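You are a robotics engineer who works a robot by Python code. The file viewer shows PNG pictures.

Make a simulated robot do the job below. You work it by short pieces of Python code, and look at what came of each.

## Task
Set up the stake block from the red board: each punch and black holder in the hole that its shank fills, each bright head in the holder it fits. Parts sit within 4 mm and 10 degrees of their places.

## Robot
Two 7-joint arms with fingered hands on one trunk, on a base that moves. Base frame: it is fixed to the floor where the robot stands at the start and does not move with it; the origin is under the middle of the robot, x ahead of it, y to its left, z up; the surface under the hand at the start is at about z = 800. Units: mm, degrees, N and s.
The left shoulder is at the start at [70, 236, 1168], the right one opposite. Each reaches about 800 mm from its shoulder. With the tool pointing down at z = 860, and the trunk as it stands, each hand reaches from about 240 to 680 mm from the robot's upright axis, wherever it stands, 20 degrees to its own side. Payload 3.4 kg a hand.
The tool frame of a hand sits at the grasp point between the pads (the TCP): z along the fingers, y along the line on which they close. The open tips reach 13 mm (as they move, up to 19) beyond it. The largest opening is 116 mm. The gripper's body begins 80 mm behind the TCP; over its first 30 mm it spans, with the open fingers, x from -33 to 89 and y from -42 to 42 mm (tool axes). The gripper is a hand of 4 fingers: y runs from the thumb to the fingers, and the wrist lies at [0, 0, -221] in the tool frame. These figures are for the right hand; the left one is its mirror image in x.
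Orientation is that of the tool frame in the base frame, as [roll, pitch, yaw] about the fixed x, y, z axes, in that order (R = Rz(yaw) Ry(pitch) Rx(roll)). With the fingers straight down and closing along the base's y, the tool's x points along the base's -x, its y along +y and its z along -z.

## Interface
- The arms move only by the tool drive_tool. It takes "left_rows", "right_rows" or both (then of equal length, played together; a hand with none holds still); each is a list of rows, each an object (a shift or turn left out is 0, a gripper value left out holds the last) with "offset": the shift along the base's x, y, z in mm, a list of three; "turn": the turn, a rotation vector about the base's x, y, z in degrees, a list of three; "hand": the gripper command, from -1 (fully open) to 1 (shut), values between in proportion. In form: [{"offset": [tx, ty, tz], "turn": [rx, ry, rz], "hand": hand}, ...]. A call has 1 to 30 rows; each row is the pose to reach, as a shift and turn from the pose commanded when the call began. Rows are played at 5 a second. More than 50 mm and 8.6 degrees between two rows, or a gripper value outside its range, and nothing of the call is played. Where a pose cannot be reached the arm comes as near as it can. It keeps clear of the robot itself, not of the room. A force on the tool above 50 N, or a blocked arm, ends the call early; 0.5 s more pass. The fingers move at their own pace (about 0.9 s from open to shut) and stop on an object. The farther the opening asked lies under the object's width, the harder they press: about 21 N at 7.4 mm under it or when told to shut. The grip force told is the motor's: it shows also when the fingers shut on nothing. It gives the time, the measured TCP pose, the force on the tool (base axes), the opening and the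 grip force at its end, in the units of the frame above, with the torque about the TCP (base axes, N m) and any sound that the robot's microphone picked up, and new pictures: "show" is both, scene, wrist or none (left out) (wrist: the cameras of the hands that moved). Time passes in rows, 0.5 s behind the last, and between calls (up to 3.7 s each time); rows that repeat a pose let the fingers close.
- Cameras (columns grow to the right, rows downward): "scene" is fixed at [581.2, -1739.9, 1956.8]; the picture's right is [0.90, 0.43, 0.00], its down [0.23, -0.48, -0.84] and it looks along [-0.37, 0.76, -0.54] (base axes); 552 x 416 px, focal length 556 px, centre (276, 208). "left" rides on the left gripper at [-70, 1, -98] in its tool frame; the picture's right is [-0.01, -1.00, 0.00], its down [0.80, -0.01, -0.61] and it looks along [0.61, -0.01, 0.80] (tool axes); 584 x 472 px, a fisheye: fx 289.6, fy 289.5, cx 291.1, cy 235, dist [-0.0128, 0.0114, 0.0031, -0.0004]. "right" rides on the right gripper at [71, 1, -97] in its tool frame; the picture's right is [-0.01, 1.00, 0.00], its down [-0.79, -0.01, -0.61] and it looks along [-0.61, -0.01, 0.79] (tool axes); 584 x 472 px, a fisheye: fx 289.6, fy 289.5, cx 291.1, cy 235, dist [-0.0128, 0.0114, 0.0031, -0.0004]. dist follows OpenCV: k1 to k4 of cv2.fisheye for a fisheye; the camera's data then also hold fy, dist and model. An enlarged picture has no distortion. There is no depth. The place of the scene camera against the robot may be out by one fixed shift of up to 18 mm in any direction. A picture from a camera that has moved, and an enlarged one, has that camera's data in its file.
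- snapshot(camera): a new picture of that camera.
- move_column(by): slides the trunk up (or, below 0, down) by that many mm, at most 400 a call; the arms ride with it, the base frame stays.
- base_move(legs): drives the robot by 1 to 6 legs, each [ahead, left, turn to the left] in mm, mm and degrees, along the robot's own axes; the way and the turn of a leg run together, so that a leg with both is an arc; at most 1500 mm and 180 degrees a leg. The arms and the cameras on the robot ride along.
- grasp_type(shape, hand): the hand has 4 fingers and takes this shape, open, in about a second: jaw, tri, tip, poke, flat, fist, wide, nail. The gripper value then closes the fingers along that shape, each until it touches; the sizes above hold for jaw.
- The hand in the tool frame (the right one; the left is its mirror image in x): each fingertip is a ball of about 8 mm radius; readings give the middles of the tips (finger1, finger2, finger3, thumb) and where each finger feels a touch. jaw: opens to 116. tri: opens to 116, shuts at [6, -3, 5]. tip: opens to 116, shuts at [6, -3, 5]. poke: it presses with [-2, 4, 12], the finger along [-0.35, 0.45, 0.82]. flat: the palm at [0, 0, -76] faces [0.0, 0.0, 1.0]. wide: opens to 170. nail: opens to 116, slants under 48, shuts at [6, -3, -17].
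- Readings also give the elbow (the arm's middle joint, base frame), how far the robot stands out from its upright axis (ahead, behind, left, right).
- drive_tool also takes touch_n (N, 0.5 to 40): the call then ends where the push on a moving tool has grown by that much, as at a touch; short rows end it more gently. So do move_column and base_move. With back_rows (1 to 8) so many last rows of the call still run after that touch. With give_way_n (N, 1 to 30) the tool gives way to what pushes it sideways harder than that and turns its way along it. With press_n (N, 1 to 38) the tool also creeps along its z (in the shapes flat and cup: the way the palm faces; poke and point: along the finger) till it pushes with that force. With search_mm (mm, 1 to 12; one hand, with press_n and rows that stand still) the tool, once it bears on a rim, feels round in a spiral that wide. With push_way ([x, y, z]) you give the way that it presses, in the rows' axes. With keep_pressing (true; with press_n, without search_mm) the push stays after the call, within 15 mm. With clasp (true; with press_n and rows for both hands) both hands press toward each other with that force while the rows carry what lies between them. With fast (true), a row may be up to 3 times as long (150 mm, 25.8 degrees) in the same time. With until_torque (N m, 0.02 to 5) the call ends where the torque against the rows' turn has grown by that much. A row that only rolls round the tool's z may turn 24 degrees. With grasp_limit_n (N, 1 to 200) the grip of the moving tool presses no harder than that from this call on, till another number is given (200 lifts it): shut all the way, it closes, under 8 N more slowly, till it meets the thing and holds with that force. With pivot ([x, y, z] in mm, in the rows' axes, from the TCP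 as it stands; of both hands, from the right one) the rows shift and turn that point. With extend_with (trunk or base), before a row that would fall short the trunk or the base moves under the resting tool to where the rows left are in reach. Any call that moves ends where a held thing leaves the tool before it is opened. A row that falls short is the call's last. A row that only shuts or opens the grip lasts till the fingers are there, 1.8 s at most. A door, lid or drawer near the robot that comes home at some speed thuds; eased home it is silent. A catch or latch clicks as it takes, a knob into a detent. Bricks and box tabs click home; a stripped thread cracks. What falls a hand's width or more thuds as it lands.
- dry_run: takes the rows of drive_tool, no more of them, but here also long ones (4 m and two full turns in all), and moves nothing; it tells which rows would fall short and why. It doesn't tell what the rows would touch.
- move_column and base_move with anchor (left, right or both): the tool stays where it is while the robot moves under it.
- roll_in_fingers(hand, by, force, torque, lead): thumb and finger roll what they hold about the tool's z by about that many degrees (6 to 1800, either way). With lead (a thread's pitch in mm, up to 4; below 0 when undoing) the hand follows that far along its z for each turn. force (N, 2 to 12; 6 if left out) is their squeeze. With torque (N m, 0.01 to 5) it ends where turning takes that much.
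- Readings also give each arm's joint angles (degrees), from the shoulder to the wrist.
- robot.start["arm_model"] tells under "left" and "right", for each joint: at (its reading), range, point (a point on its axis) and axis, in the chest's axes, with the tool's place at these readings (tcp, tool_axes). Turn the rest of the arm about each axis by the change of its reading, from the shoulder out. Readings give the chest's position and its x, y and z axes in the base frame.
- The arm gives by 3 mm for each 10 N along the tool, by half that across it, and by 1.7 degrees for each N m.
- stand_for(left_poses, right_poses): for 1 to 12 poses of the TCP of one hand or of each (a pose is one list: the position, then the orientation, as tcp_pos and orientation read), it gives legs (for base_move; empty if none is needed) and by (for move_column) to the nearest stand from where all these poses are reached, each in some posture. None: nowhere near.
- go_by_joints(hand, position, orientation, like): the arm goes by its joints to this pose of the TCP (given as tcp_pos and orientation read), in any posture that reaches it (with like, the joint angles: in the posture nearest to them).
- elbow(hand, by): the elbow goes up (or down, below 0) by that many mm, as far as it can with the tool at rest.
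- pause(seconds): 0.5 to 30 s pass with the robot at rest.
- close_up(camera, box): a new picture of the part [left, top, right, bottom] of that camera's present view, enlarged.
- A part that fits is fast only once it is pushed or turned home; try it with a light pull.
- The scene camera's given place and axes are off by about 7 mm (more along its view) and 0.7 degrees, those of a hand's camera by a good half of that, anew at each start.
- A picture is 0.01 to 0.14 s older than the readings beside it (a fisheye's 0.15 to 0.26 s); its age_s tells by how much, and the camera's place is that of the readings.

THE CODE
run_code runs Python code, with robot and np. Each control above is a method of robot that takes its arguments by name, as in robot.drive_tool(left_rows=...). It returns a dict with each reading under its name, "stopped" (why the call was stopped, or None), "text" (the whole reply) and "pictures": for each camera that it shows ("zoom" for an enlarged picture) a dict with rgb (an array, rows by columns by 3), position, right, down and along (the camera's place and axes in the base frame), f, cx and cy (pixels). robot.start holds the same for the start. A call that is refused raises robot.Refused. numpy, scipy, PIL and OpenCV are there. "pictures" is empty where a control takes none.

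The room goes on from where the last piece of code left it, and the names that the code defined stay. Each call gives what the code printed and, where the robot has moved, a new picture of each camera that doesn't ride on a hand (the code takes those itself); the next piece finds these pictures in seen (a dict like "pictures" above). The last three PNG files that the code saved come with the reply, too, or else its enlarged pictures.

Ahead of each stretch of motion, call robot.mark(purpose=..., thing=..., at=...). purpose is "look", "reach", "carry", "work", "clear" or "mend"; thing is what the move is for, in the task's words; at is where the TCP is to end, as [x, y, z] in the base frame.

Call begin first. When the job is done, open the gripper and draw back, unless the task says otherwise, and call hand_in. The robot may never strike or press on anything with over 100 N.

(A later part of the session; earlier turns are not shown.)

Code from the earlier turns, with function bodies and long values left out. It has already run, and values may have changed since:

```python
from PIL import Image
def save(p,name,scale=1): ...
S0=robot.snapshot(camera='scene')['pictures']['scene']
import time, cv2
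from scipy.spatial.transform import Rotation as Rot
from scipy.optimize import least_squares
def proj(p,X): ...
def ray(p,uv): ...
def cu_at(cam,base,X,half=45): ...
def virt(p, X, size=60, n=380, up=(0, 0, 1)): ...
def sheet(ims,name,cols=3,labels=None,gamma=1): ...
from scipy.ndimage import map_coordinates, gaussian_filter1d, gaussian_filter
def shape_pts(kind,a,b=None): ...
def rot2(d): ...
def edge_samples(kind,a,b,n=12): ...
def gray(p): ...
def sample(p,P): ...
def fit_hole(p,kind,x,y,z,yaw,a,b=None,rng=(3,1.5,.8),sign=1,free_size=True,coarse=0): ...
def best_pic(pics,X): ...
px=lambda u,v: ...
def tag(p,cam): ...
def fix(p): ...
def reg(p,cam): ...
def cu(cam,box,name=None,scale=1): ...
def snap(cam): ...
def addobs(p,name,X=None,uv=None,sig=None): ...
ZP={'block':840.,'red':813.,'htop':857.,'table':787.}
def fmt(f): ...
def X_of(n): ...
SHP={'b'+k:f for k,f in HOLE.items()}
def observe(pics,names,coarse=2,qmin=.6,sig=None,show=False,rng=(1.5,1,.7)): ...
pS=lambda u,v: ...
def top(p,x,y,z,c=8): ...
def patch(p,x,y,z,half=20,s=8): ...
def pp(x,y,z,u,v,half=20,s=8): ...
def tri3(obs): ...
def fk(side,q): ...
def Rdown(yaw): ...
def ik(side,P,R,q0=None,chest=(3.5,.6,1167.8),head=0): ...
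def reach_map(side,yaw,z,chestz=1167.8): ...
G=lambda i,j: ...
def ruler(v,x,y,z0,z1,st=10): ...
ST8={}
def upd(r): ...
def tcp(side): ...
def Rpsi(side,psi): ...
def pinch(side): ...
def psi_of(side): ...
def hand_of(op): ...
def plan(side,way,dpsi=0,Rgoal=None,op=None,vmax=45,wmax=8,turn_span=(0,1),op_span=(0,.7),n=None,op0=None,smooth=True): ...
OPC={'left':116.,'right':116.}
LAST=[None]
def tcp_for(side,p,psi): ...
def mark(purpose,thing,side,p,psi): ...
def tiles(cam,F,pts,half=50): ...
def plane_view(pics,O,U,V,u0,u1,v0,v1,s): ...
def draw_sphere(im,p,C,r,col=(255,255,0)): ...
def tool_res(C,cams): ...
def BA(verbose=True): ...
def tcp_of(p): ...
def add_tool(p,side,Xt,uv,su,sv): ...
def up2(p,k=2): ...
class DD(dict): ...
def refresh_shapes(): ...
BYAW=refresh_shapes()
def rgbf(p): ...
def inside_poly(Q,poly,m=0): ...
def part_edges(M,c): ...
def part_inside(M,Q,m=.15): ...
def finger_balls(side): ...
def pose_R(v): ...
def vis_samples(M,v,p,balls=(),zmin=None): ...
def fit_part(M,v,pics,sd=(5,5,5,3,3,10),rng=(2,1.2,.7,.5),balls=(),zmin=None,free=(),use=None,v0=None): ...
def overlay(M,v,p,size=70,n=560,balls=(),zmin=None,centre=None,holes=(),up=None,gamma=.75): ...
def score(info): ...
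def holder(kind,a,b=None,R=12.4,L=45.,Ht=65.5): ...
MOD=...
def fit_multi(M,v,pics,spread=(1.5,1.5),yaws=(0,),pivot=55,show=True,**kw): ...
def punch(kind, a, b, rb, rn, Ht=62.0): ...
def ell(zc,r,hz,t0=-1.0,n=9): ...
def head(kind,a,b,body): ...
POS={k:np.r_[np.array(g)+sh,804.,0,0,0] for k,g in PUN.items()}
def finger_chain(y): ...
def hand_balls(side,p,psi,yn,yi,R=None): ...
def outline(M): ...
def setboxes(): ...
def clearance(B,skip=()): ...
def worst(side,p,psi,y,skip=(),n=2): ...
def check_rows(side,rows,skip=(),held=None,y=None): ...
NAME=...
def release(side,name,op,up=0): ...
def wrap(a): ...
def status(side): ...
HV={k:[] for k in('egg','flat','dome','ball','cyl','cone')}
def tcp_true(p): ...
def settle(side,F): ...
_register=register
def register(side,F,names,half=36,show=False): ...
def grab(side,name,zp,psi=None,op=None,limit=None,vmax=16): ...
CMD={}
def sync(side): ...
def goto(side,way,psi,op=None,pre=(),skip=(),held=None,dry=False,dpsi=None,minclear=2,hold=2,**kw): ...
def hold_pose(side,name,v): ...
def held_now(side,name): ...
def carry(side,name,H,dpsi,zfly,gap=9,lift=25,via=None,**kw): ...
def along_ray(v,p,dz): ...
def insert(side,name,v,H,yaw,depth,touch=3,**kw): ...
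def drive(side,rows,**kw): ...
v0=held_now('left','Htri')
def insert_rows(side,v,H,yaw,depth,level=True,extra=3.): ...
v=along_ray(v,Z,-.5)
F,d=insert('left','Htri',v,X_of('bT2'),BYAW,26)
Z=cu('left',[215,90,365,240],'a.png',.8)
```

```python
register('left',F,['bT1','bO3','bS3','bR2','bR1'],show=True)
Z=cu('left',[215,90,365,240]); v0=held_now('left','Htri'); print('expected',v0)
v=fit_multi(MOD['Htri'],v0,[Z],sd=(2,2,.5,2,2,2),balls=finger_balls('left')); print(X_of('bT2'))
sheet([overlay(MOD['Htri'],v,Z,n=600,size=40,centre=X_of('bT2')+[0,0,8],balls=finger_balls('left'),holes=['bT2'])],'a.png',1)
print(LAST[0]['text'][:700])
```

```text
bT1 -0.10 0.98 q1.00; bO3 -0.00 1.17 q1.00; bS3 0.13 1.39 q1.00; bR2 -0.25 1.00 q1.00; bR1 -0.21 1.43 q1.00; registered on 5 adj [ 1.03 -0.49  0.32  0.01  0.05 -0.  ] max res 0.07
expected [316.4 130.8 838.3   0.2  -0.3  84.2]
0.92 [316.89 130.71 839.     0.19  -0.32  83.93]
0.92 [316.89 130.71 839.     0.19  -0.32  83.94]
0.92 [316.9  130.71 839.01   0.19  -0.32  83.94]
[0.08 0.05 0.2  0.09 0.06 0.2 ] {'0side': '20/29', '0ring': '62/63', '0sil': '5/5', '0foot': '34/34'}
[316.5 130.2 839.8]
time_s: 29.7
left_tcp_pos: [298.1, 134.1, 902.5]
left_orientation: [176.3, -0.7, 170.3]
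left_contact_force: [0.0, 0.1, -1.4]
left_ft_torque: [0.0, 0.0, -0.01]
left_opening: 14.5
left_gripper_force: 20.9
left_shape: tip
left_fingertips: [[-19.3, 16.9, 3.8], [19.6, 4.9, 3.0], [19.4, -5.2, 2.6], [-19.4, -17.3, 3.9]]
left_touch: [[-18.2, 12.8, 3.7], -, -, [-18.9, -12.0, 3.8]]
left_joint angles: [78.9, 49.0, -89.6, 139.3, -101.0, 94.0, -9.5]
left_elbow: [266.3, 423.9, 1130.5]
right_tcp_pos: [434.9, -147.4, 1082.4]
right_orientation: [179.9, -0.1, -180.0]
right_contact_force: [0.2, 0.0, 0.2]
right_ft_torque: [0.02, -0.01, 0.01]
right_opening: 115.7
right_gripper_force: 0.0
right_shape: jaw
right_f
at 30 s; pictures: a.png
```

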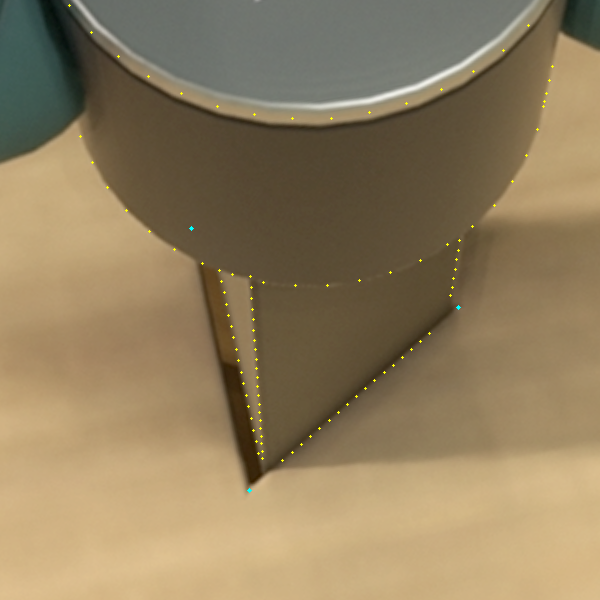

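```python
def measure(side,name,F,regs,box=(215,90,365,240),sd=(2,2,.6,2,2,2),spread=(1,1),v0=None,**kw):
    register(side,F,regs); Z=cu(side,box); v0=held_now(side,name) if v0 is None else v0
    v=fit_multi(MOD[name],v0,[Z],sd=sd,balls=finger_balls(side),spread=spread,**kw)
    with np.printoptions(precision=2): print('expected',v0)
    return v,Z
hold_pose('left','Htri',along_ray(v,Z,.8))
d=[-.65,-.55,1.5]
r=drive('left',[dict(offset=d)]*2); F=sync('left'); status('left')
v,Z=measure('left','Htri',F,['bT1','bO3','bR2','bR1']); print(X_of('bT2'))
sheet([overlay(MOD['Htri'],v,Z,n=600,size=40,centre=X_of('bT2')+[0,0,8],balls=finger_balls('left'),holes=['bT2'])],'a.png',1)
```

```text
given - commanded [1.  0.3 2. ]
left t 30.6 pinch [317.  130.6 904. ] psi -9.9 tilt [0.  3.8] F [0.6, -0.3, -2.1] open 14.5 grip 21.2 q [  79.   49.  -89.  139. -100.   94.   -9.] tips [[-19.3, 16.9, 3.8], [-19.4, -17.3, 3.9]]
registered on 4 adj [ 1.54 -0.45  0.72  0.01  0.03  0.01] max res 0.07
0.92 [316.5  130.59 842.68   0.84  -0.91  84.42]
0.92 [316.5  130.59 842.68   0.84  -0.91  84.42]
0.92 [316.5  130.59 842.67   0.84  -0.91  84.42]
[0.09 0.05 0.21 0.09 0.07 0.2 ] {'0side': '20/27', '0ring': '61/63', '0sil': '5/5', '0foot': '32/33'}
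expected [317.26 130.11 843.01   0.1   -0.41  83.97]
[316.5 130.2 839.8]
at 31 s; pictures: scene, a.png
```

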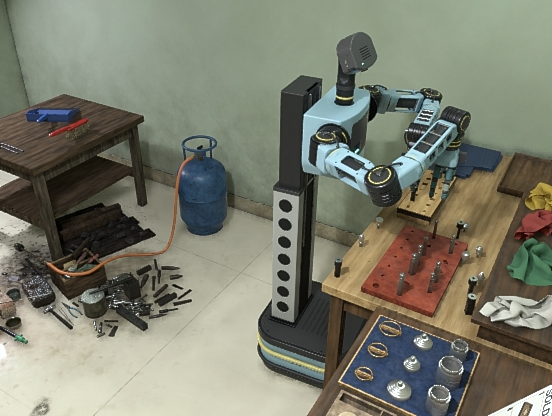

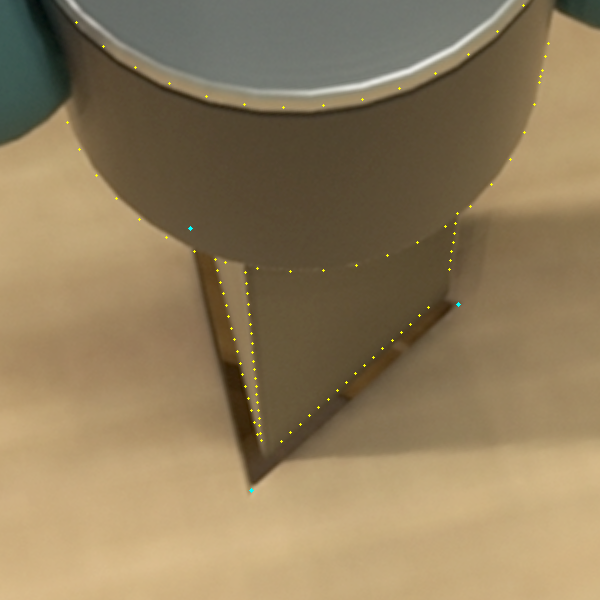

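```python
def insert_rows(side,v,H,yaw,depth,level=True,extra=3.):
    P0,R0=tcp(side); foot=np.array(v[:3])
    dR=Rot.from_matrix(Rot.from_euler('z',yaw,degrees=True).as_matrix()@pose_R(v).T) if level is True else Rot.from_euler('z',yaw-v[5],degrees=True)
    dR2=Rot.from_matrix(Rot.from_euler('z',yaw,degrees=True).as_matrix()@pose_R(v).T)
    gap=foot[2]-H[2]; na=max(2,int(np.ceil((gap-2)/3.5))); top=min(max(gap,1.5),2.); zs=list(np.linspace(gap,top,na+1)[1:])
    zs+=[.6,-1.,-3.2]; z=-3.2
    while z>-(depth-2): z=max(z-5,-(depth-2)); zs.append(z)
    while z>-(depth+extra): z-=1.6; zs.append(z)
    rows=[]
    for i,z in enumerate(zs):
        k=min(1,(i+1)/max(1,na-1)); k2=np.clip((-z-3)/10,0,1); r=Rot.from_rotvec(dR.as_rotvec()*k*(1-k2)+dR2.as_rotvec()*k2)
        f=np.r_[foot[:2]+k*(np.array(H[:2])-foot[:2]),H[2]+z]; p=f+r.as_matrix()@(P0-foot)
        rows.append(dict(offset=[float(x) for x in p-P0],turn=[float(x) for x in np.degrees(r.as_rotvec())]))
    return rows
F,d=insert('left','Htri',v,X_of('bT2')+[-.1,-.05,0],BYAW,26,level=False)
Z=cu('left',[215,90,365,240],'a.png',.8)
```

```text
clear [(16.0, 'block', 13)]
STOP: stopped in row 5 (left hand): the force on the tool changed by as much as was asked; the c
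left t 32.0 pinch [316.8 128.9 903.2] psi -10.3 tilt [0.1 3.7] F [-0.3, -0.5, -1.4] open 14.7 grip 21.2 q [  79.   49.  -89.  139. -101.   94.  -10.] tips [[-19.3, 16.9, 3.8], [-19.4, -17.3, 3.9]]
rows 14 foot [316.8 130.4 842.9   0.7  -0.9  84. ] depth -3.0
at 32 s; pictures: scene, a.png
```

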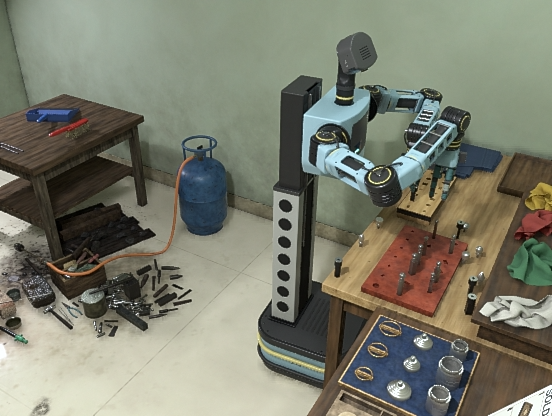

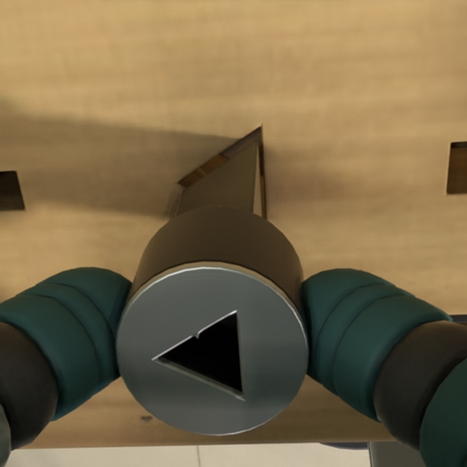

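```python
print(LAST[0]['stopped']); print(LAST[0]['text'][:300])
v,Z=measure('left','Htri',F,['bT1','bO3','bR2','bR1'],sd=(2,2,1.5,2,2,2)); print(X_of('bT2'))
FR=snap('right'); ZRr=cu_at('right',FR,X_of('bT2')+[0,0,15],25); 
uv=proj(S0,X_of('bT2')+[0,0,15])[0]; ZSs=cu('scene',[uv[0]-23,uv[1]-17,uv[0]+23,uv[1]+17])
sheet([overlay(MOD['Htri'],v,p,n=500,size=s,centre=X_of('bT2')+[0,0,8],balls=finger_balls('left'),holes=['bT2']) for p,s in((Z,40),(ZRr,50),(ZSs,70))],'a.png',3)
```

```text
stopped in row 5 (left hand): the force on the tool changed by as much as was asked; the commanded pose now lies on the row's line, as far along as the tool got
time_s: 32.0
left_tcp_pos: [297.5, 132.8, 905.9]
left_orientation: [176.2, -0.7, 169.8]
left_contact_force: [-0.3, -0.5, -1.4]
left_ft_torque: [-0.01, 0.04, -0.01]
left_opening: 14.7
left_gripper_force: 21.2
left_shape: tip
left_fingertips: [[-19.3, 16.9, 3.8], [19.6, 4.9, 3.0], [19.4, -5.2, 2.6], [
registered on 4 adj [ 0.74  0.06  1.11 -0.01  0.    0.04] max res 0.09
0.87 [315.44 130.24 841.78   1.01  -1.08  83.69]
0.87 [315.44 130.24 841.77   1.01  -1.07  83.72]
0.87 [315.44 130.24 841.78   1.01  -1.08  83.71]
[0.1  0.05 0.22 0.11 0.07 0.2 ] {'0side': '19/27', '0ring': '55/63', '0sil': '4/4', '0foot': '33/33'}
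expected [315.9  129.85 841.98   0.77  -0.86  83.96]
[316.5 130.2 839.8]
at 32 s; pictures: a.png
```

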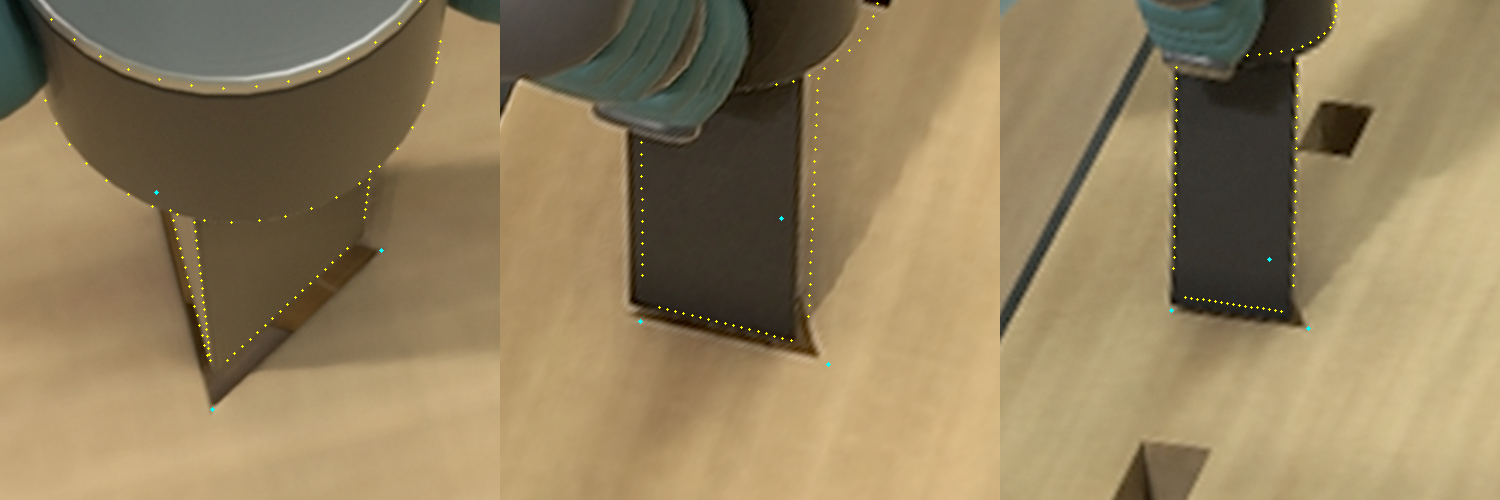

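```python
hold_pose('left','Htri',v)
rows=[dict(offset=[1.1,0,3]),dict(offset=[1.1,0,3]),dict(offset=[1.1,0,1]),dict(offset=[1.1,0,-.3]),dict(offset=[1.1,0,-.3])]
r=drive('left',rows); F=sync('left'); status('left')
v,Z=measure('left','Htri',F,['bT1','bO3','bR2','bR1'],sd=(2,2,1.5,2,2,2)); print(X_of('bT2'))
FR=snap('right'); TR=register('right',FR,['bR2','bT1','bR1','bO3'],half=22); ZRr=cu_at('right',FR,X_of('bT2')+[0,0,15],25)
v2,sd,info=fit_part(MOD['Htri'],v,[Z,ZRr],sd=(2,2,2,2,2,2),balls=finger_balls('left'),rng=(.8,.5,.4))
with np.printoptions(precision=2): print(v2,info)
sheet([overlay(MOD['Htri'],v2,p,n=500,size=s,centre=X_of('bT2')+[0,0,8],balls=finger_balls('left'),holes=['bT2']) for p,s in((Z,40),(ZRr,50))],'a.png',2)
```

```text
given - commanded [-2.1  1.4  0.9]
left t 33.1 pinch [315.8 130.3 903.7] psi -10.4 tilt [0.  3.7] F [-0.9, -0.2, -1.8] open 14.7 grip 20.5 q [  79.   49.  -89.  139. -100.   94.  -10.] tips [[-19.3, 16.9, 3.8], [-19.4, -17.3, 3.9]]
registered on 4 adj [ 1.34 -0.99 -0.59  0.03  0.05 -0.01] max res 0.06
0.88 [317.96 130.14 842.18  -1.27  -0.74  83.4 ]
0.88 [317.96 130.14 842.2   -1.27  -0.75  83.42]
0.87 [316.6  130.27 842.83   0.62  -0.97  83.76]
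[0.09 0.05 0.21 0.09 0.06 0.2 ] {'0side': '16/30', '0ring': '62/64', '0sil': '3/3', '0foot': '34/34'}
expected [316.14 130.54 842.91   1.1   -1.09  83.65]
[316.5 130.2 839.8]
registered on 3 adj [-0.28  0.38  0.42 -0.05 -0.07  0.01] max res 0.03
[317.81 130.16 841.85  -1.29  -0.66  83.25] {'0side': '15/30', '0ring': '61/62', '0sil': '3/3', '0foot': '34/34', '1foot': '4/17', '1ring': '29/44', '1sil': '12/15', '1side': '0/36'}
at 33 s; pictures: scene, a.png
```

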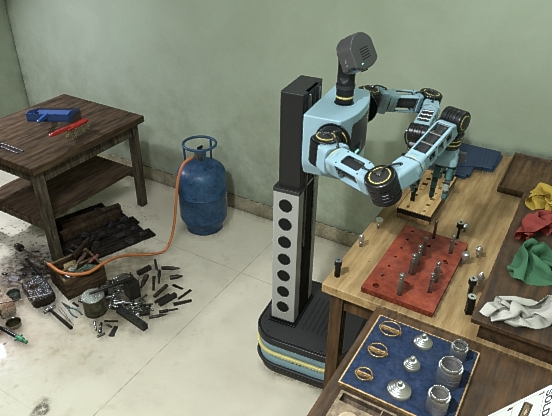

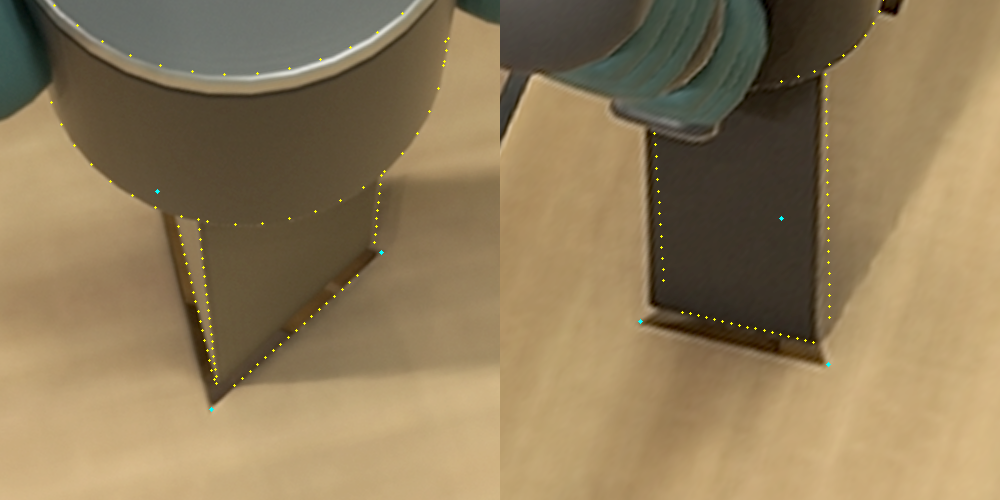

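```python
v=np.array([316.55,130.2,842.6,.62,-.97,83.76])
F,d=insert('left','Htri',v,np.r_[v[:2],ZP['block']],83.76,26,level=False)
Z=cu('left',[215,90,365,240],'a.png',.8)
```

```text
clear [(16.6, 'block', 13)]
STOP: stopped in row 13 (left hand): the force on the tool changed by as much as was asked; the 
left t 36.2 pinch [315.3 130.6 875.1] psi -10.4 tilt [0.7 2.6] F [-0.6, 0.5, -0.9] open 14.7 grip 21.0 q [  76.   50.  -93.  139. -107.   91.  -11.] tips [[-19.3, 16.9, 3.8], [-19.4, -17.3, 3.9]]
rows 14 foot [315.7 131.  814.2  -0.    0.1  83.7] depth 25.6
at 36 s; pictures: scene, a.png
```

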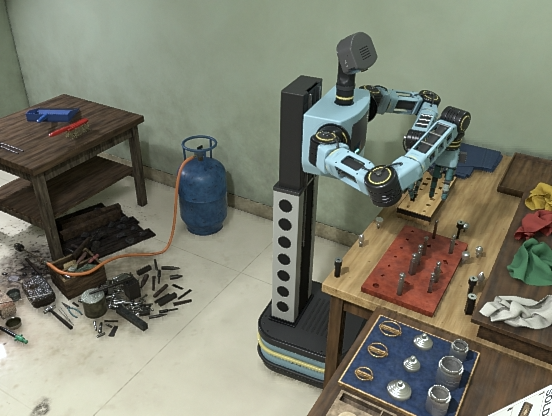

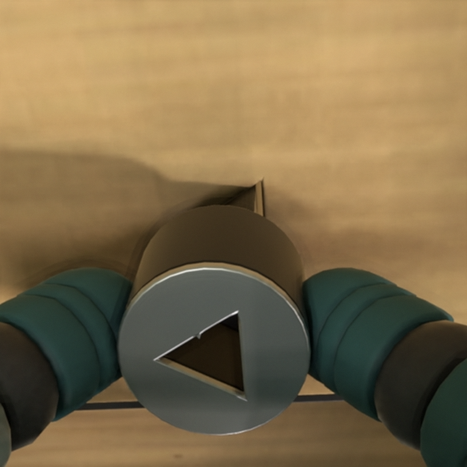

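```python
def goto(side,way,psi,op=None,skip=(),held=None,dry=False,dpsi=None,minclear=2,drop=12,other=None,**kw):
    dpsi=wrap(psi-psi_of(side)) if dpsi is None else dpsi
    way=[np.array(w,float) for w in way]; way[-1]=way[-1]+[0,0,drop]
    rows=plan(side,way,dpsi=dpsi,op=op,**kw); l=rows[-1]
    if drop:
        for k in(.35,.65,.87,1,1): rows.append(dict(l,offset=[l['offset'][0],l['offset'][1],l['offset'][2]-drop*k]))
    c=check_rows(side,rows,skip,held); print(len(rows),'rows; clear',c)
    t=robot.dry_run(**{side+'_rows':rows})['text']
    if 'every row is in reach' not in t: print(t); raise Exception('reach')
    if dry: return None
    if c[0][0]<minclear: raise Exception('clearance')
    r=drive(side,rows); F=sync(side); status(side); return F
def letgo(side,name,op,H=None,yaw=None,depth=26):
    p=pinch(side); mark('clear',NAME[name],side,p,psi_of(side))
    if H is not None: POS[name]=np.r_[H[:2],H[2]-depth,0,0,yaw]
    r=drive(side,[dict(hand=hand_of(op))]); F=sync(side); status(side); return F
def reach(side,name,zp,psi,op,zfly,hover=36,skip=(),via=None,rise=24,**kw):
    p=pinch(side); T=POS[name]; tgt=np.r_[T[:2],zp+hover]; mark('reach',NAME[name],side,np.r_[T[:2],zp],psi)
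    d=tgt[:2]-p[:2]; L=np.linalg.norm(d); d/=L; z2=max(zfly,tgt[2]+kw.get('drop',12))
    way=[p+[0,0,rise],np.r_[p[:2]+d*min(25,L*.12),max(zfly,p[2]+rise+8)]]+([np.r_[w[:2],z2] for w in via] if via else [])+[np.r_[tgt[:2]-d*min(30,L*.15),z2],tgt]
    kw.setdefault('turn_span',(.1,.92)); kw.setdefault('op_span',(.15,.8))
    return goto(side,way,psi,op=op,skip=skip,**kw)
F=letgo('left','Htri',40,X_of('bT2'),BYAW)
F=reach('left','Hrect',859.5,35,40,912,hover=30)
register('left',F,['rR2','rT3','rR3'],show=True)
Zp=cu_at('left',F,POS['Hrect'][:3]+[0,0,45],58)
g=fit_hole(Zp,'rect',*POS['Hrect'][:2],862,93,11.6,6,coarse=3,rng=(1,.7,.5)); print(fmt(g))
v=fit_multi(MOD['Hrect'],POS['Hrect'],[Zp],sd=(5,5,.5,.01,.01,2),balls=finger_balls('left'),spread=(1,1),pivot=1e9)
ims=[overlay(MOD['Hrect'],v,Zp,n=380,size=60)]
for k in('dome','ball','cyl'):
    z=cu_at('left',F,POS[k][:3]+[0,0,20],34); HV[k].append(z); ims.append(virt(z,POS[k][:3]+[0,0,18],60,380)['rgb'])
sheet(ims,'a.png',4); save(F,'b.png')
```

```text
given - commanded [-0.1 -0.5 -0.4]
left t 37.3 pinch [315.2 130.2 874.7] psi -10.4 tilt [0.7 2.6] F [-0.2, -0.5, -1.1] open 40.7 grip 0.0 q [  76.   50.  -93.  139. -107.   91.  -11.] tips [[-19.5, 29.1, 4.1], [-19.0, -28.1, 4.7]]
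14 rows; clear [(7.5, 'Htri', 0), (20.0, 'Hrect', 12), (56.2, 'O1', 5), (59.3, 'block', 5)]
given - commanded [ 0.6  0.  -0.5]
left t 40.2 pinch [510.4  21.  889.5] psi 35.2 tilt [0.1 0.3] F [-0.8, -0.3, 0.2] open 40.7 grip 0.0 q [  79.   14.  -85.   79. -101.   90.   10.] tips [[-19.0, 27.5, 3.2], [-19.0, -28.1, 4.7]]
rT3 -1.65 0.93 q0.56; registered on 1 adj [ 1.51 -0.37 -0.05  0.02  0.05 -0.01] max res 0.02
x=509.59 y=20.28 yaw=92.34 a=11.59 b=5.84 q=0.96
0.90 [509.7   20.45 797.43  -0.    -0.    93.6 ]
0.89 [509.7   20.45 797.42  -0.    -0.    93.64]
0.88 [509.7   20.45 797.42  -0.    -0.    93.61]
[0.07 0.04 0.26 0.01 0.01 0.21] {'0side': '26/33', '0ring': '71/71', '0sil': '24/26', '0foot': '18/25'}
at 40 s; pictures: scene, a.png, b.png
```

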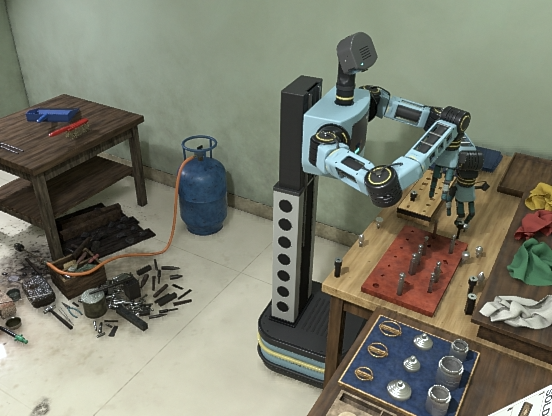

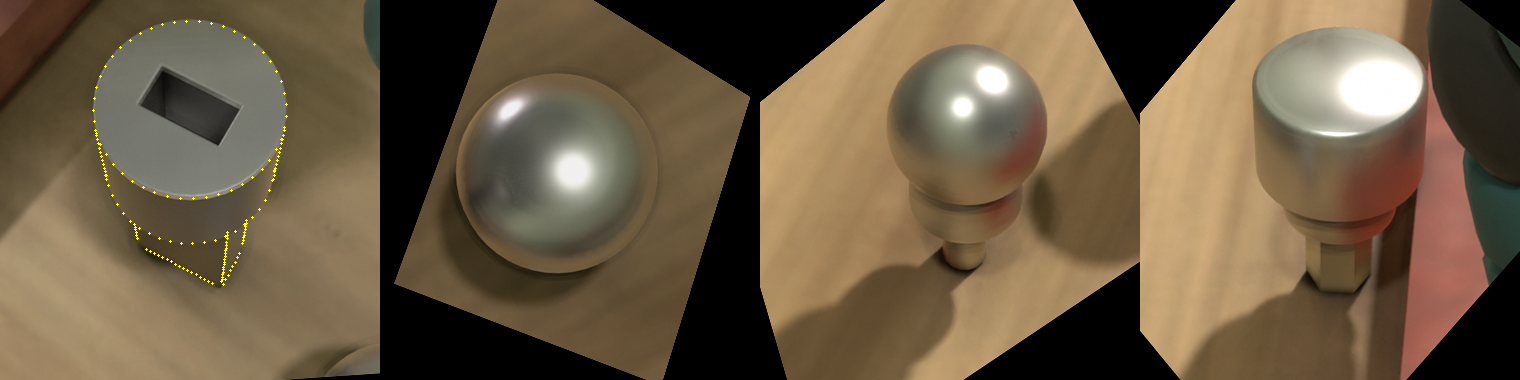

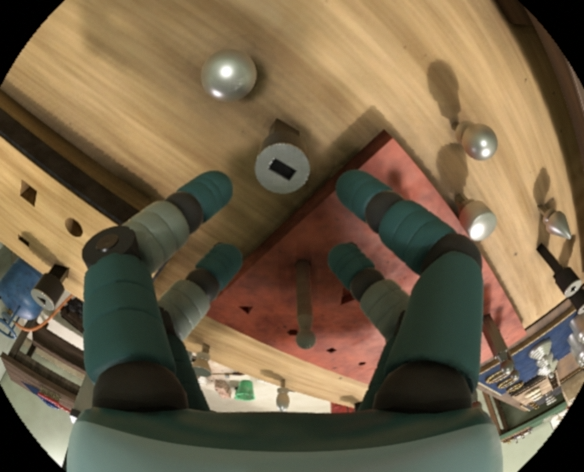

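```python
z=cu_at('left',F,POS['cone'][:3]+[0,0,20],26); HV['cone'].append(z)
register('left',F,['rT3','bS3','bO3','rhT'],show=True)
g=fit_hole(Zp,'rect',*POS['Hrect'][:2],862,93,11.6,6,coarse=3,rng=(1,.7,.5)); print(fmt(g))
POS['Hrect']=np.r_[g['x'],g['y'],796.3,0,0,92.8]
def grab(side,name,zp,psi=None,op=None,limit=None,vmax=14,close=True):
    T=POS[name]; p=pinch(side); c=T[:3]+pose_R(T)@[0,0,zp-5-T[2]]; tgt=np.r_[c[:2],zp]
    rows=plan(side,[[tgt[0],tgt[1],p[2]-.45*(p[2]-zp)],tgt],dpsi=0 if psi is None else wrap(psi-psi_of(side)),vmax=vmax,op=op,op_span=(0,.3),turn_span=(0,.5))
    c=check_rows(side,rows,(name,)); print('clear',c); assert c[0][0]>1.5
    last={k:v for k,v in rows[-1].items() if k!='hand'}; rows+=[dict(last)]+([dict(last,hand=1.0)]*3 if close else [])
    r=drive(side,rows,**({'grasp_limit_n':limit} if limit else {})); F=sync(side); status(side); print([l for l in r['text'].split('\n') if side+'_touch' in l]); return F
def carry(side,name,H,dpsi,zfly,gap=9,lift=25,via=None,**kw):
    v=POS[name]; p=pinch(side); off=rot2(dpsi)@(v[:2]-p[:2]); hz=p[2]-v[2]; tgt=np.r_[H[:2]-off,H[2]+gap+hz]
    mark('carry',NAME[name],side,tgt-[0,0,gap+(15 if name in HV else 26)],psi_of(side)+dpsi)
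    d=tgt[:2]-p[:2]; L=np.linalg.norm(d); d/=L; zf=max(zfly+hz,tgt[2]+kw.get('drop',12)+1)
    way=[np.r_[p[:2],p[2]+lift],np.r_[p[:2]+d*min(15,L*.1),max(zf-8,p[2]+lift+5)]]+([np.r_[w[:2],zf] for w in via] if via else [])+[np.r_[tgt[:2]-d*min(20,L*.15),zf],tgt]
    kw.setdefault('turn_span',(.15,.92)); kw.setdefault('vmax',40)
    return goto(side,way,None,dpsi=dpsi,held=name,**kw)
F=grab('left','Hrect',859.5)
Z=cu('left',[215,90,365,240]); p=pinch('left')
v=fit_multi(MOD['Hrect'],[p[0],p[1],p[2]-62,0,0,92.8],[Z],sd=(5,5,1,3,3,2),balls=finger_balls('left')); hold_pose('left','Hrect',v)
ims=[overlay(MOD['Hrect'],v,Z,n=400,size=60,balls=finger_balls('left'))]
assert ST8['left_gripper_force']>12
F=carry('left','Hrect',X_of('bR2'),BYAW-v[5],858)
v,Z=measure('left','Hrect',F,['bT1','bO3','bS3','rhT']); print(X_of('bR2'))
sheet(ims+[overlay(MOD['Hrect'],v,Z,n=400,size=60,balls=finger_balls('left'),holes=['bR2'])],'a.png',2)
```

```text
rT3 -0.01 0.05 q0.56; bO3 0.09 -0.95 q0.79; rhT 0.35 -0.30 q0.86; registered on 4 adj [ 1.4  -0.68 -1.08  0.01  0.04  0.  ] max res 0.06
x=509.94 y=20.73 yaw=92.36 a=11.65 b=5.86 q=0.96
clear [(30.8, 'red', 3), (34.3, 'dome', 2), (51.6, 'O1', 0)]
given - commanded [2.7 1.5 0.4]
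left t 43.2 pinch [510.3  22.6 860. ] psi 35.2 tilt [ 0.2 -0.2] F [0.2, -0.4, 1.1] open 15.9 grip 7.3 q [  76.   14.  -87.   78. -103.   87.   10.] tips [[-18.7, 20.0, 5.3], [-18.3, -19.0, 5.0]]
[]
0.86 [509.64  22.8  799.91  -0.1   -0.09  93.3 ]
0.86 [509.64  22.8  799.92  -0.1   -0.09  93.3 ]
0.86 [509.64  22.8  799.9   -0.1   -0.1   93.31]
[0.07 0.04 0.19 0.09 0.07 0.2 ] {'0side': '35/42', '0ring': '60/71', '0sil': '13/14', '0foot': '23/25'}
Traceback (most recent call last):
  File "code52", line 23, in <module>
    assert ST8['left_gripper_force']>12
           ^^^^^^^^^^^^^^^^^^^^^^^^^^^^
AssertionError
at 43 s; pictures: scene, 247_zoom.png, 248_zoom.png, 251_zoom.png
```

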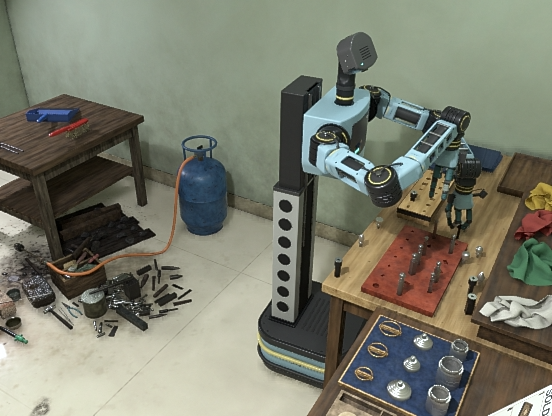

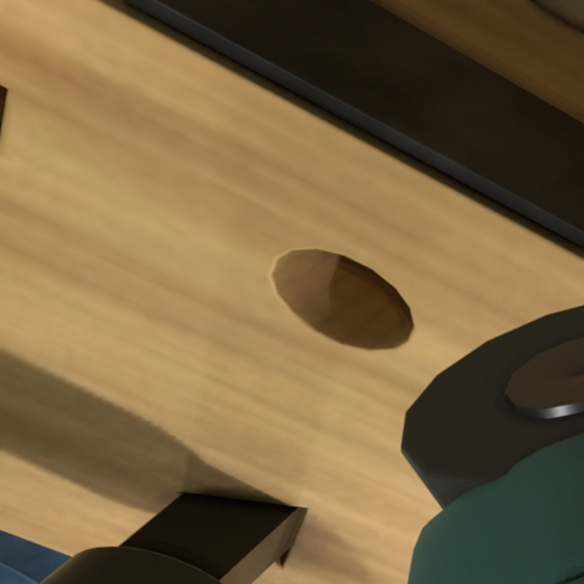

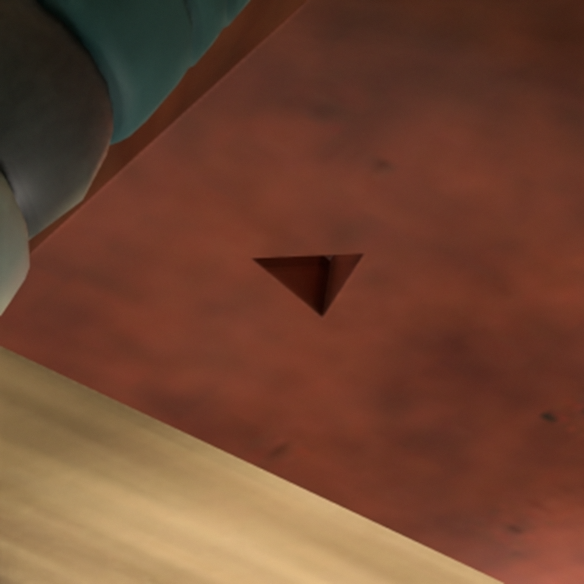

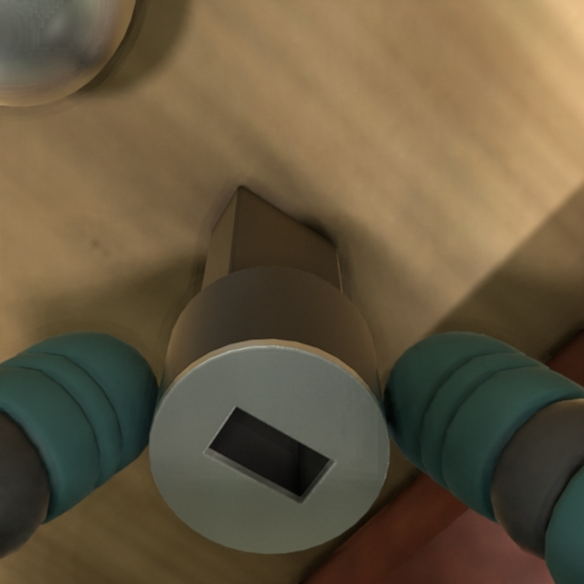

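```python
def blank(): Image.fromarray(np.zeros((8,8,3),np.uint8)).save('a.png')
def goto(side,way,psi,op=None,skip=(),held=None,dry=False,dpsi=None,minclear=2,drop=12,pre=0,**kw):
    dpsi=wrap(psi-psi_of(side)) if dpsi is None else dpsi
    way=[np.array(w,float) for w in way]; way[-1]=way[-1]+[0,0,drop]
    rows=plan(side,way,dpsi=dpsi,op=op,**kw); l=rows[-1]
    if drop:
        for k in(.35,.65,.87,1,1): rows.append(dict(l,offset=[l['offset'][0],l['offset'][1],l['offset'][2]-drop*k]))
    c=check_rows(side,rows,skip,held); rows=[dict(offset=[0,0,0])]*pre+rows; print(len(rows),'rows; clear',c)
    t=robot.dry_run(**{side+'_rows':rows})['text']
    if 'every row is in reach' not in t: print(t); raise Exception('reach')
    if dry: return None
    if c[0][0]<minclear: raise Exception('clearance')
    r=drive(side,rows); F=sync(side); status(side); return F
blank()
v[2]=pinch('left')[2]-62; hold_pose('left','Hrect',v)
F=carry('left','Hrect',X_of('bR2'),BYAW-v[5],858,pre=1)
v,Z=measure('left','Hrect',F,['bT1','bO3','bS3','rhT']); print(X_of('bR2'))
sheet([overlay(MOD['Hrect'],v,Z,n=450,size=60,balls=finger_balls('left'),holes=['bR2'])],'a.png',1)
```

```text
14 rows; clear [(9.0, 'held-block', 11), (28.0, 'Htri', 11), (34.6, 'dome', 0), (42.1, 'held-dome', 2)]
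given - commanded [ 2.   0.6 -0.7]
left t 46.2 pinch [311.2  79.2 909.6] psi 26.0 tilt [-0.2  0. ] F [0.6, -0.5, -1.8] open 14.3 grip 21.5 q [  76.   36.  -86.  134. -101.   95.   34.] tips [[-19.3, 17.3, 4.4], [-19.3, -16.8, 3.0]]
Traceback (most recent call last):
  File "code38", line 9, in register
    TB=_register(side,F,names,half,show); settle(side,F); return TB
  File "code32", line 6, in register
    TB=[cu_at(side,F,X_of(n),half) for n in names]
        ~~~~~^^^^^^^^^^^^^^^^^^^^^
  File "code6", line 5, in cu_at
    return cu(cam,b)
  File "code9", line 16, in cu
    z=reg(robot.close_up(camera=cam,box=[int(b) for b in box])['pictures']['zoom'],cam)
          ~~~~~~~~~~~~~~^^^^^^^^^^^^^^^^^^^^^^^^^^^^^^^^^^^^^^
Refused: the box must be [left, top, right, bottom]
at 46 s; pictures: scene, a.png
```

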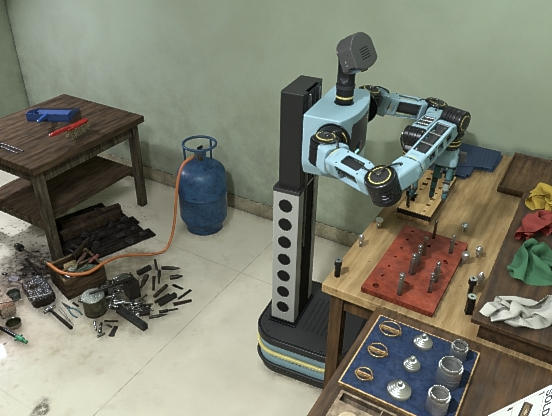

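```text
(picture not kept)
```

```python
FILLED={'bT3','bT2'}
def all_balls(side):
    t=np.abs(np.array(ST8[side+'_fingertips'])[:,1]); P,R=tcp(side)
    B=list(hand_balls(side,pinch(side),0,(t[0]+t[3])/2,(t[1]+t[2])/2,R)[:-1])
    for k,v in POS.items():
        for z,r in outline(MOD[k])[::7]:
            if r>2: B.append(np.r_[v[:3]+[0,0,z],r])
    return np.array(B)
def visible(side,F,X,rad,B=None):
    B=all_balls(side) if B is None else B; d=X-F['position']; D=np.linalg.norm(d); d/=D; uv=proj(F,X)[0]
    if not(22<uv[0]<562 and 18<uv[1]<395) or np.hypot(uv[0]-291,uv[1]-235)>305: return False
    t=np.clip((B[:,:3]-F['position'])@d,0,D); return bool((np.linalg.norm(F['position']+t[:,None]*d-B[:,:3],axis=1)>B[:,3]+rad*t/D*.7)[B[:,2]+B[:,3]>X[2]+1].all())
def pick_marks(side,F,near,n=4):
    B=all_balls(side); c=[k for k in SHP if k[0] in'br' and k not in FILLED and visible(side,F,X_of(k),SHP[k]['a']/2,B) and -ray(F,proj(F,X_of(k)))[0][2]>.36]
    return sorted(c,key=lambda k:np.linalg.norm(X_of(k)[:2]-near[:2]))[:n]
def register(side,F,names=None,half=36,show=False,n=4):
    if names is None: names=pick_marks(side,F,pinch(side),n); print(names,end=' ')
    TB=_register(side,F,names,half,show); settle(side,F); return TB
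def measure(side,name,F,regs=None,box=(215,90,365,240),sd=(2,2,.6,2,2,2),spread=(1,1),v0=None,**kw):
    POS[name]=held_now(side,name); register(side,F,regs); Z=cu(side,box); v0=held_now(side,name) if v0 is None else v0
    v=fit_multi(MOD[name],v0,[Z],sd=sd,balls=finger_balls(side),spread=spread,**kw)
    with np.printoptions(precision=2): print('expected',v0)
    return v,Z
blank()
v,Z=measure('left','Hrect',F); print(X_of('bR2'))
sheet([overlay(MOD['Hrect'],v,Z,n=450,size=60,balls=finger_balls('left'),holes=['bR2'])],'a.png',1)
```

```text
['bT1', 'bR1', 'rhT', 'bS1'] registered on 4 adj [ 0.81  0.78  0.03 -0.02  0.07 -0.06] max res 0.10
0.87 [309.66  76.83 848.64  -1.05   0.71  84.22]
0.87 [309.43  76.78 847.86   0.38   1.03  84.23]
0.86 [309.67  76.84 848.66  -1.06   0.72  84.19]
[0.08 0.04 0.28 0.09 0.07 0.2 ] {'0side': '43/44', '0ring': '43/58', '0foot': '25/25'}
expected [310.02  78.52 848.09   0.25  -0.3   84.25]
[311.3  80.3 839.8]
at 46 s; pictures: a.png
```

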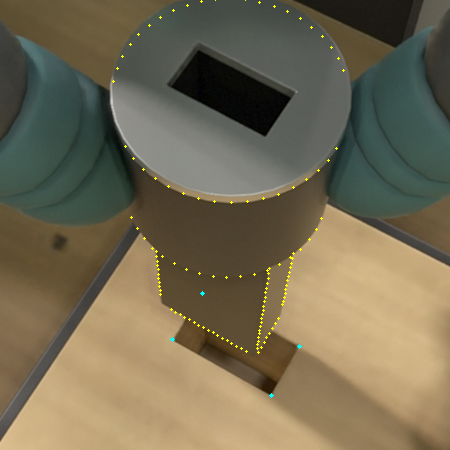

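```python
def approach(side,name,v,H,yaw,gap=2.,level=None):
    hold_pose(side,name,v); P0,R0=tcp(side); foot=np.array(v[:3])
    if level is None: level=np.hypot(v[3],v[4])>1.6
    dR=Rot.from_matrix(Rot.from_euler('z',yaw,degrees=True).as_matrix()@pose_R(v).T) if level else Rot.from_euler('z',yaw-v[5] if abs(yaw-v[5])>.5 else 0,degrees=True)
    rows=[]; dz=H[2]+gap-foot[2]
    for k,kz in((.6,.08),(1,.25),(1,.55),(1,.85),(1,1),(1,1)):
        r=Rot.from_rotvec(dR.as_rotvec()*k); f=np.r_[foot[:2]+k*(np.array(H[:2])-foot[:2]),foot[2]+kz*dz]; p=f+r.as_matrix()@(P0-foot)
        rows.append(dict(offset=[float(x) for x in p-P0],turn=[float(x) for x in np.degrees(r.as_rotvec())]))
    r=drive(side,rows); F=sync(side); status(side); return F
def same_in_hand(Za,Zb,M,v):
    """shift of the held part between two close-ups taken with the same box (px), on the part's own pixels"""
    S,T,K=part_edges(M,pose_R(v).T@(Zb['position']-v[:3])); uv=proj(Zb,S@pose_R(v).T+v[:3]); m=np.zeros(Zb['rgb'].shape[:2],np.uint8); cv2.fillConvexPoly(m,cv2.convexHull(uv.astype(np.int32)),1)
    return m
def remeasure(side,name,F,hole,box=(215,90,365,240),size=40,n=450):
    POS[name]=held_now(side,name); register(side,F); Z=cu(side,box); v0=held_now(side,name)
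    v,sd,info=fit_part(MOD[name],v0,[Z],sd=(.5,.5,.3,.5,.5,.7),balls=finger_balls(side),rng=(.5,.4,.3))
    H=X_of(hole) if isinstance(hole,str) else hole
    with np.printoptions(precision=2): print('carried',v0,'\nfitted ',v,'%.2f'%score(info),'\nerr',v0[:3]-H,v[:3]-H)
    sheet([overlay(MOD[name],v0,Z,n=n,size=size,centre=H+[0,0,8],balls=finger_balls(side),holes=[hole] if isinstance(hole,str) else [])],'a.png',1)
    return v0,v,Z
v=np.array([309.45,76.78,847.9,.38,1.03,84.23])
F=approach('left','Hrect',v,X_of('bR2'),BYAW)
v0,v,Z=remeasure('left','Hrect',F,'bR2')
```

```text
given - commanded [ 1.5 -0.8  1.7]
left t 47.5 pinch [312.6  81.4 905.9] psi 26.1 tilt [-0.2  0.1] F [-0.3, 0.5, -1.4] open 13.4 grip 21.2 q [  76.   37.  -86.  134. -102.   94.   33.] tips [[-19.3, 17.3, 4.4], [-19.3, -17.6, 4.3]]
['bT1', 'bR1', 'rhT', 'bS1'] registered on 4 adj [ 0.43 -0.22  1.3  -0.01  0.03 -0.02] max res 0.09
carried [310.71  79.44 842.57   0.38   0.99  84.23] 
fitted  [310.57  79.97 842.43   0.36   0.33  84.27] 0.88 
err [-0.62 -0.88  2.77] [-0.76 -0.35  2.63]
at 48 s; pictures: scene, a.png
```

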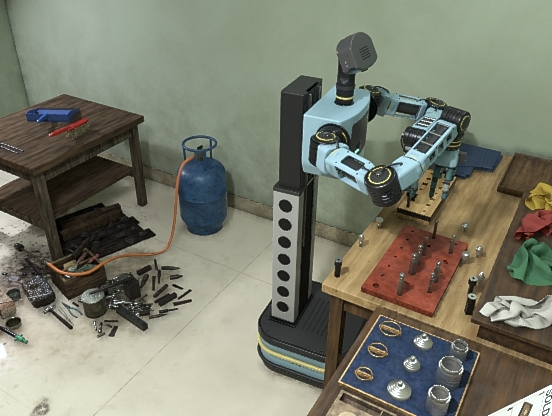

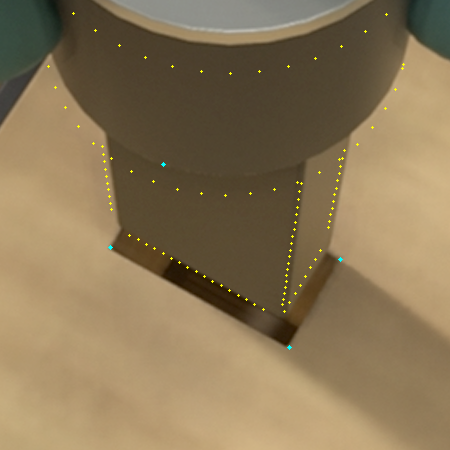

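```python
def fit_part(M,v,pics,sd=(5,5,5,3,3,10),rng=(2,1.2,.7,.5),balls=(),zmin=None,use=None,v0=None,avoid=None):
    v=np.array(v,float); v0=v.copy() if v0 is None else np.array(v0,float); sd=np.array(sd,float)
    for rg in rng:
        data=[]
        for p in pics:
            S,T,K=vis_samples(M,v,p,balls,zmin)
            if use is not None and len(S): k=np.isin(K,use); S,T,K=S[k],T[k],K[k]
            if not len(S): continue
            R=pose_R(v); W=S@R.T+v[:3]; uv=proj(p,W); t=proj(p,W+.1*T@R.T)-uv; t/=np.linalg.norm(t,axis=1)[:,None]; n=np.c_[-t[:,1],t[:,0]]
            sc=np.linalg.norm(proj(p,W+.1*np.cross(T@R.T,(W-p['position'])/np.linalg.norm(W-p['position'],axis=1)[:,None]))-uv,axis=1)*10; s0=np.median(sc)
            r=max(rg*s0,1.5); ts=np.arange(-r-3,r+3.01,.25); G=0
            for o in(-1.5,0,1.5):
                U=uv[:,None]+ts[None,:,None]*n[:,None]+o*t[:,None]; G=G+np.stack([map_coordinates(rgbf(p)[...,c],[U[...,1],U[...,0]],order=1,mode='nearest') for c in range(3)],-1)/3
            Dm=np.linalg.norm(gaussian_filter1d(G,4,axis=1,order=1,mode='nearest'),axis=2)*4
            if avoid is not None:
                A=proj(p,avoid); U=uv[:,None]+ts[None,:,None]*n[:,None]; from scipy.spatial import cKDTree
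                dd=cKDTree(A).query(U.reshape(-1,2))[0].reshape(U.shape[:2]); Dm=Dm*np.where((dd<.3*s0)&np.isin(K,['foot'])[:,None],.15,1)
            Dw=np.minimum(Dm,.5+.2*Dm)*np.exp(-.5*(ts/r)**2*1.5); Dw[:,:12]=0;Dw[:,-12:]=0
            k=Dw.argmax(1); i=np.arange(len(k))
            for _ in range(6): k=np.clip(k+(Dm[i,np.minimum(k+1,len(ts)-1)]>Dm[i,k])-(Dm[i,k-1]>Dm[i,k]).astype(int),1,len(ts)-2)
            st=np.clip((Dm[i,k]-.05)/.2,0,1); w=st/np.maximum(.12*sc,.35)
            data.append((p,S,uv+ts[k][:,None]*n,n,w,K,sc,st))
        def res(u):
            R=pose_R(u); out=[]
            for p,S,E,n,w,K,sc,st in data:
                r=((proj(p,S@R.T+u[:3])-E)*n).sum(1)*w; out.append(np.sign(r)*np.sqrt(np.log1p(r*r))*.6)
            return np.concatenate(out+[(u-v0)/sd])
        s=least_squares(res,v); v=s.x
    R=pose_R(v); info={}
    for i,(p,S,E,n,w,K,sc,st) in enumerate(data):
        e=np.abs(((proj(p,S@R.T+v[:3])-E)*n).sum(1))/np.minimum(sc,np.maximum(sc,3))
        for k in sorted(set(K)): info[str(i)+str(k)]='%d/%d'%(round(((e[K==k]<.25)*st[K==k]).sum()),(K==k).sum())
    return v,np.sqrt(np.diag(np.linalg.inv(s.jac.T@s.jac))),info
def rim(kind,a,b,X,yaw):
    P=shape_pts(kind,a,b); Q=np.roll(P,-1,0); t=np.linspace(0,1,120)[:,None,None]; E=(P*(1-t)+Q*t).reshape(-1,2)@rot2(yaw).T+X[:2]; return np.c_[E,np.full(len(E),X[2])]
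def rim_of(n): f=SHP[n]; return rim(f['kind'],f['a'],f['b'],X_of(n),f['yaw'])
def fit_multi(M,v,pics,spread=(1.2,1.2),yaws=(0,),show=True,pivot=None,**kw):
    kw.setdefault('rng',(1.5,.8,.5,.4)); out=[]; Ht=M['prof'][-1][0]; sd=kw.get('sd',(5,5,5,3,3,10))
    v1,_,_=fit_part(M,v,pics,**{**kw,'rng':(3,2,1,.6)})
    for base in(v1,np.array(v,float)):
      for dx,dy,top in[(0,0,0)]+[(a,b,t) for a,b in((1,0),(-1,0),(0,1),(0,-1)) for t in((0,1) if sd[3]>.1 else (2,))]:
        for dyaw in yaws:
            u=np.array(base,float); u[5]=v[5]+dyaw; d=np.array([dx*spread[0],dy*spread[1]])
            if top!=1: u[:2]+=d
            if top!=2: u[3:5]+=np.degrees(d/Ht)*(1 if top else -1)
            try: w,s_,info=fit_part(M,u,pics,v0=v,**kw); out.append((score(info),w,s_,info))
            except Exception as e: pass
    out.sort(key=lambda o:-o[0]); seen_=[]
    for o in out:
        if all(np.abs(o[1]-q[1]).max()>.3 for q in seen_): seen_.append(o)
    if show:
        with np.printoptions(precision=2):
            for o in seen_[:2]: print('%.2f'%o[0],o[1])
            print(out[0][3])
    return out[0][1]
v=fit_multi(MOD['Hrect'],v,[Z],sd=(2,2,1,2,2,2),balls=finger_balls('left'),avoid=rim_of('bR2')); print(X_of('bR2'))
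sheet([overlay(MOD['Hrect'],v,Z,n=450,size=s,centre=X_of('bR2')+[0,0,c],balls=finger_balls('left'),holes=['bR2']) for s,c in((40,8),(70,35))],'a.png',2)
```

```text
0.88 [311.21  80.16 844.53  -1.16  -0.07  84.21]
0.81 [310.73  80.01 842.94  -0.88  -0.01  84.24]
{'0foot': '24/25', '0ring': '61/64', '0side': '33/45', '0sil': '1/1'}
[311.3  80.3 839.8]
at 48 s; pictures: a.png
```

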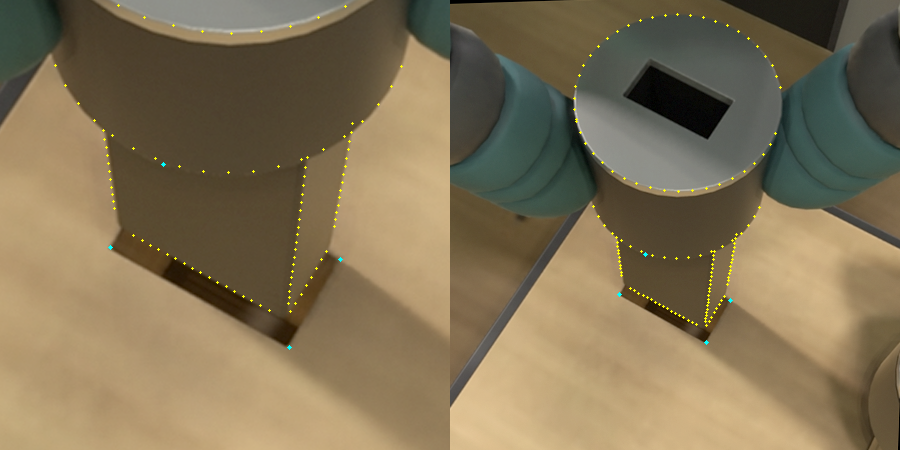

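```python
FR=snap('right'); _register('right',FR,['bT1','bO3','rhT','rT3'],22); ZRr=cu_at('right',FR,X_of('bR2')+[0,0,20],28)
v2,sd,info=fit_part(MOD['Hrect'],along_ray(v,Z,-.6),[Z,ZRr],sd=(2,2,2,2,2,2),balls=finger_balls('left'),rng=(1,.6,.4),avoid=rim_of('bR2'))
with np.printoptions(precision=2): print(v2,info)
sheet([overlay(MOD['Hrect'],v2,p,n=400,size=s,centre=X_of('bR2')+[0,0,12],balls=finger_balls('left'),holes=['bR2']) for p,s in((Z,40),(ZRr,50))],'a.png',2)
```

```text
registered on 4 adj [-0.17  0.26  0.61 -0.06 -0.06 -0.01] max res 0.02
[310.75  80.03 842.89  -1.34  -0.21  84.31] {'0foot': '24/25', '0ring': '37/62', '0side': '42/45', '1foot': '24/25', '1ring': '24/46', '1side': '22/44', '1sil': '12/17'}
at 48 s; pictures: a.png
```

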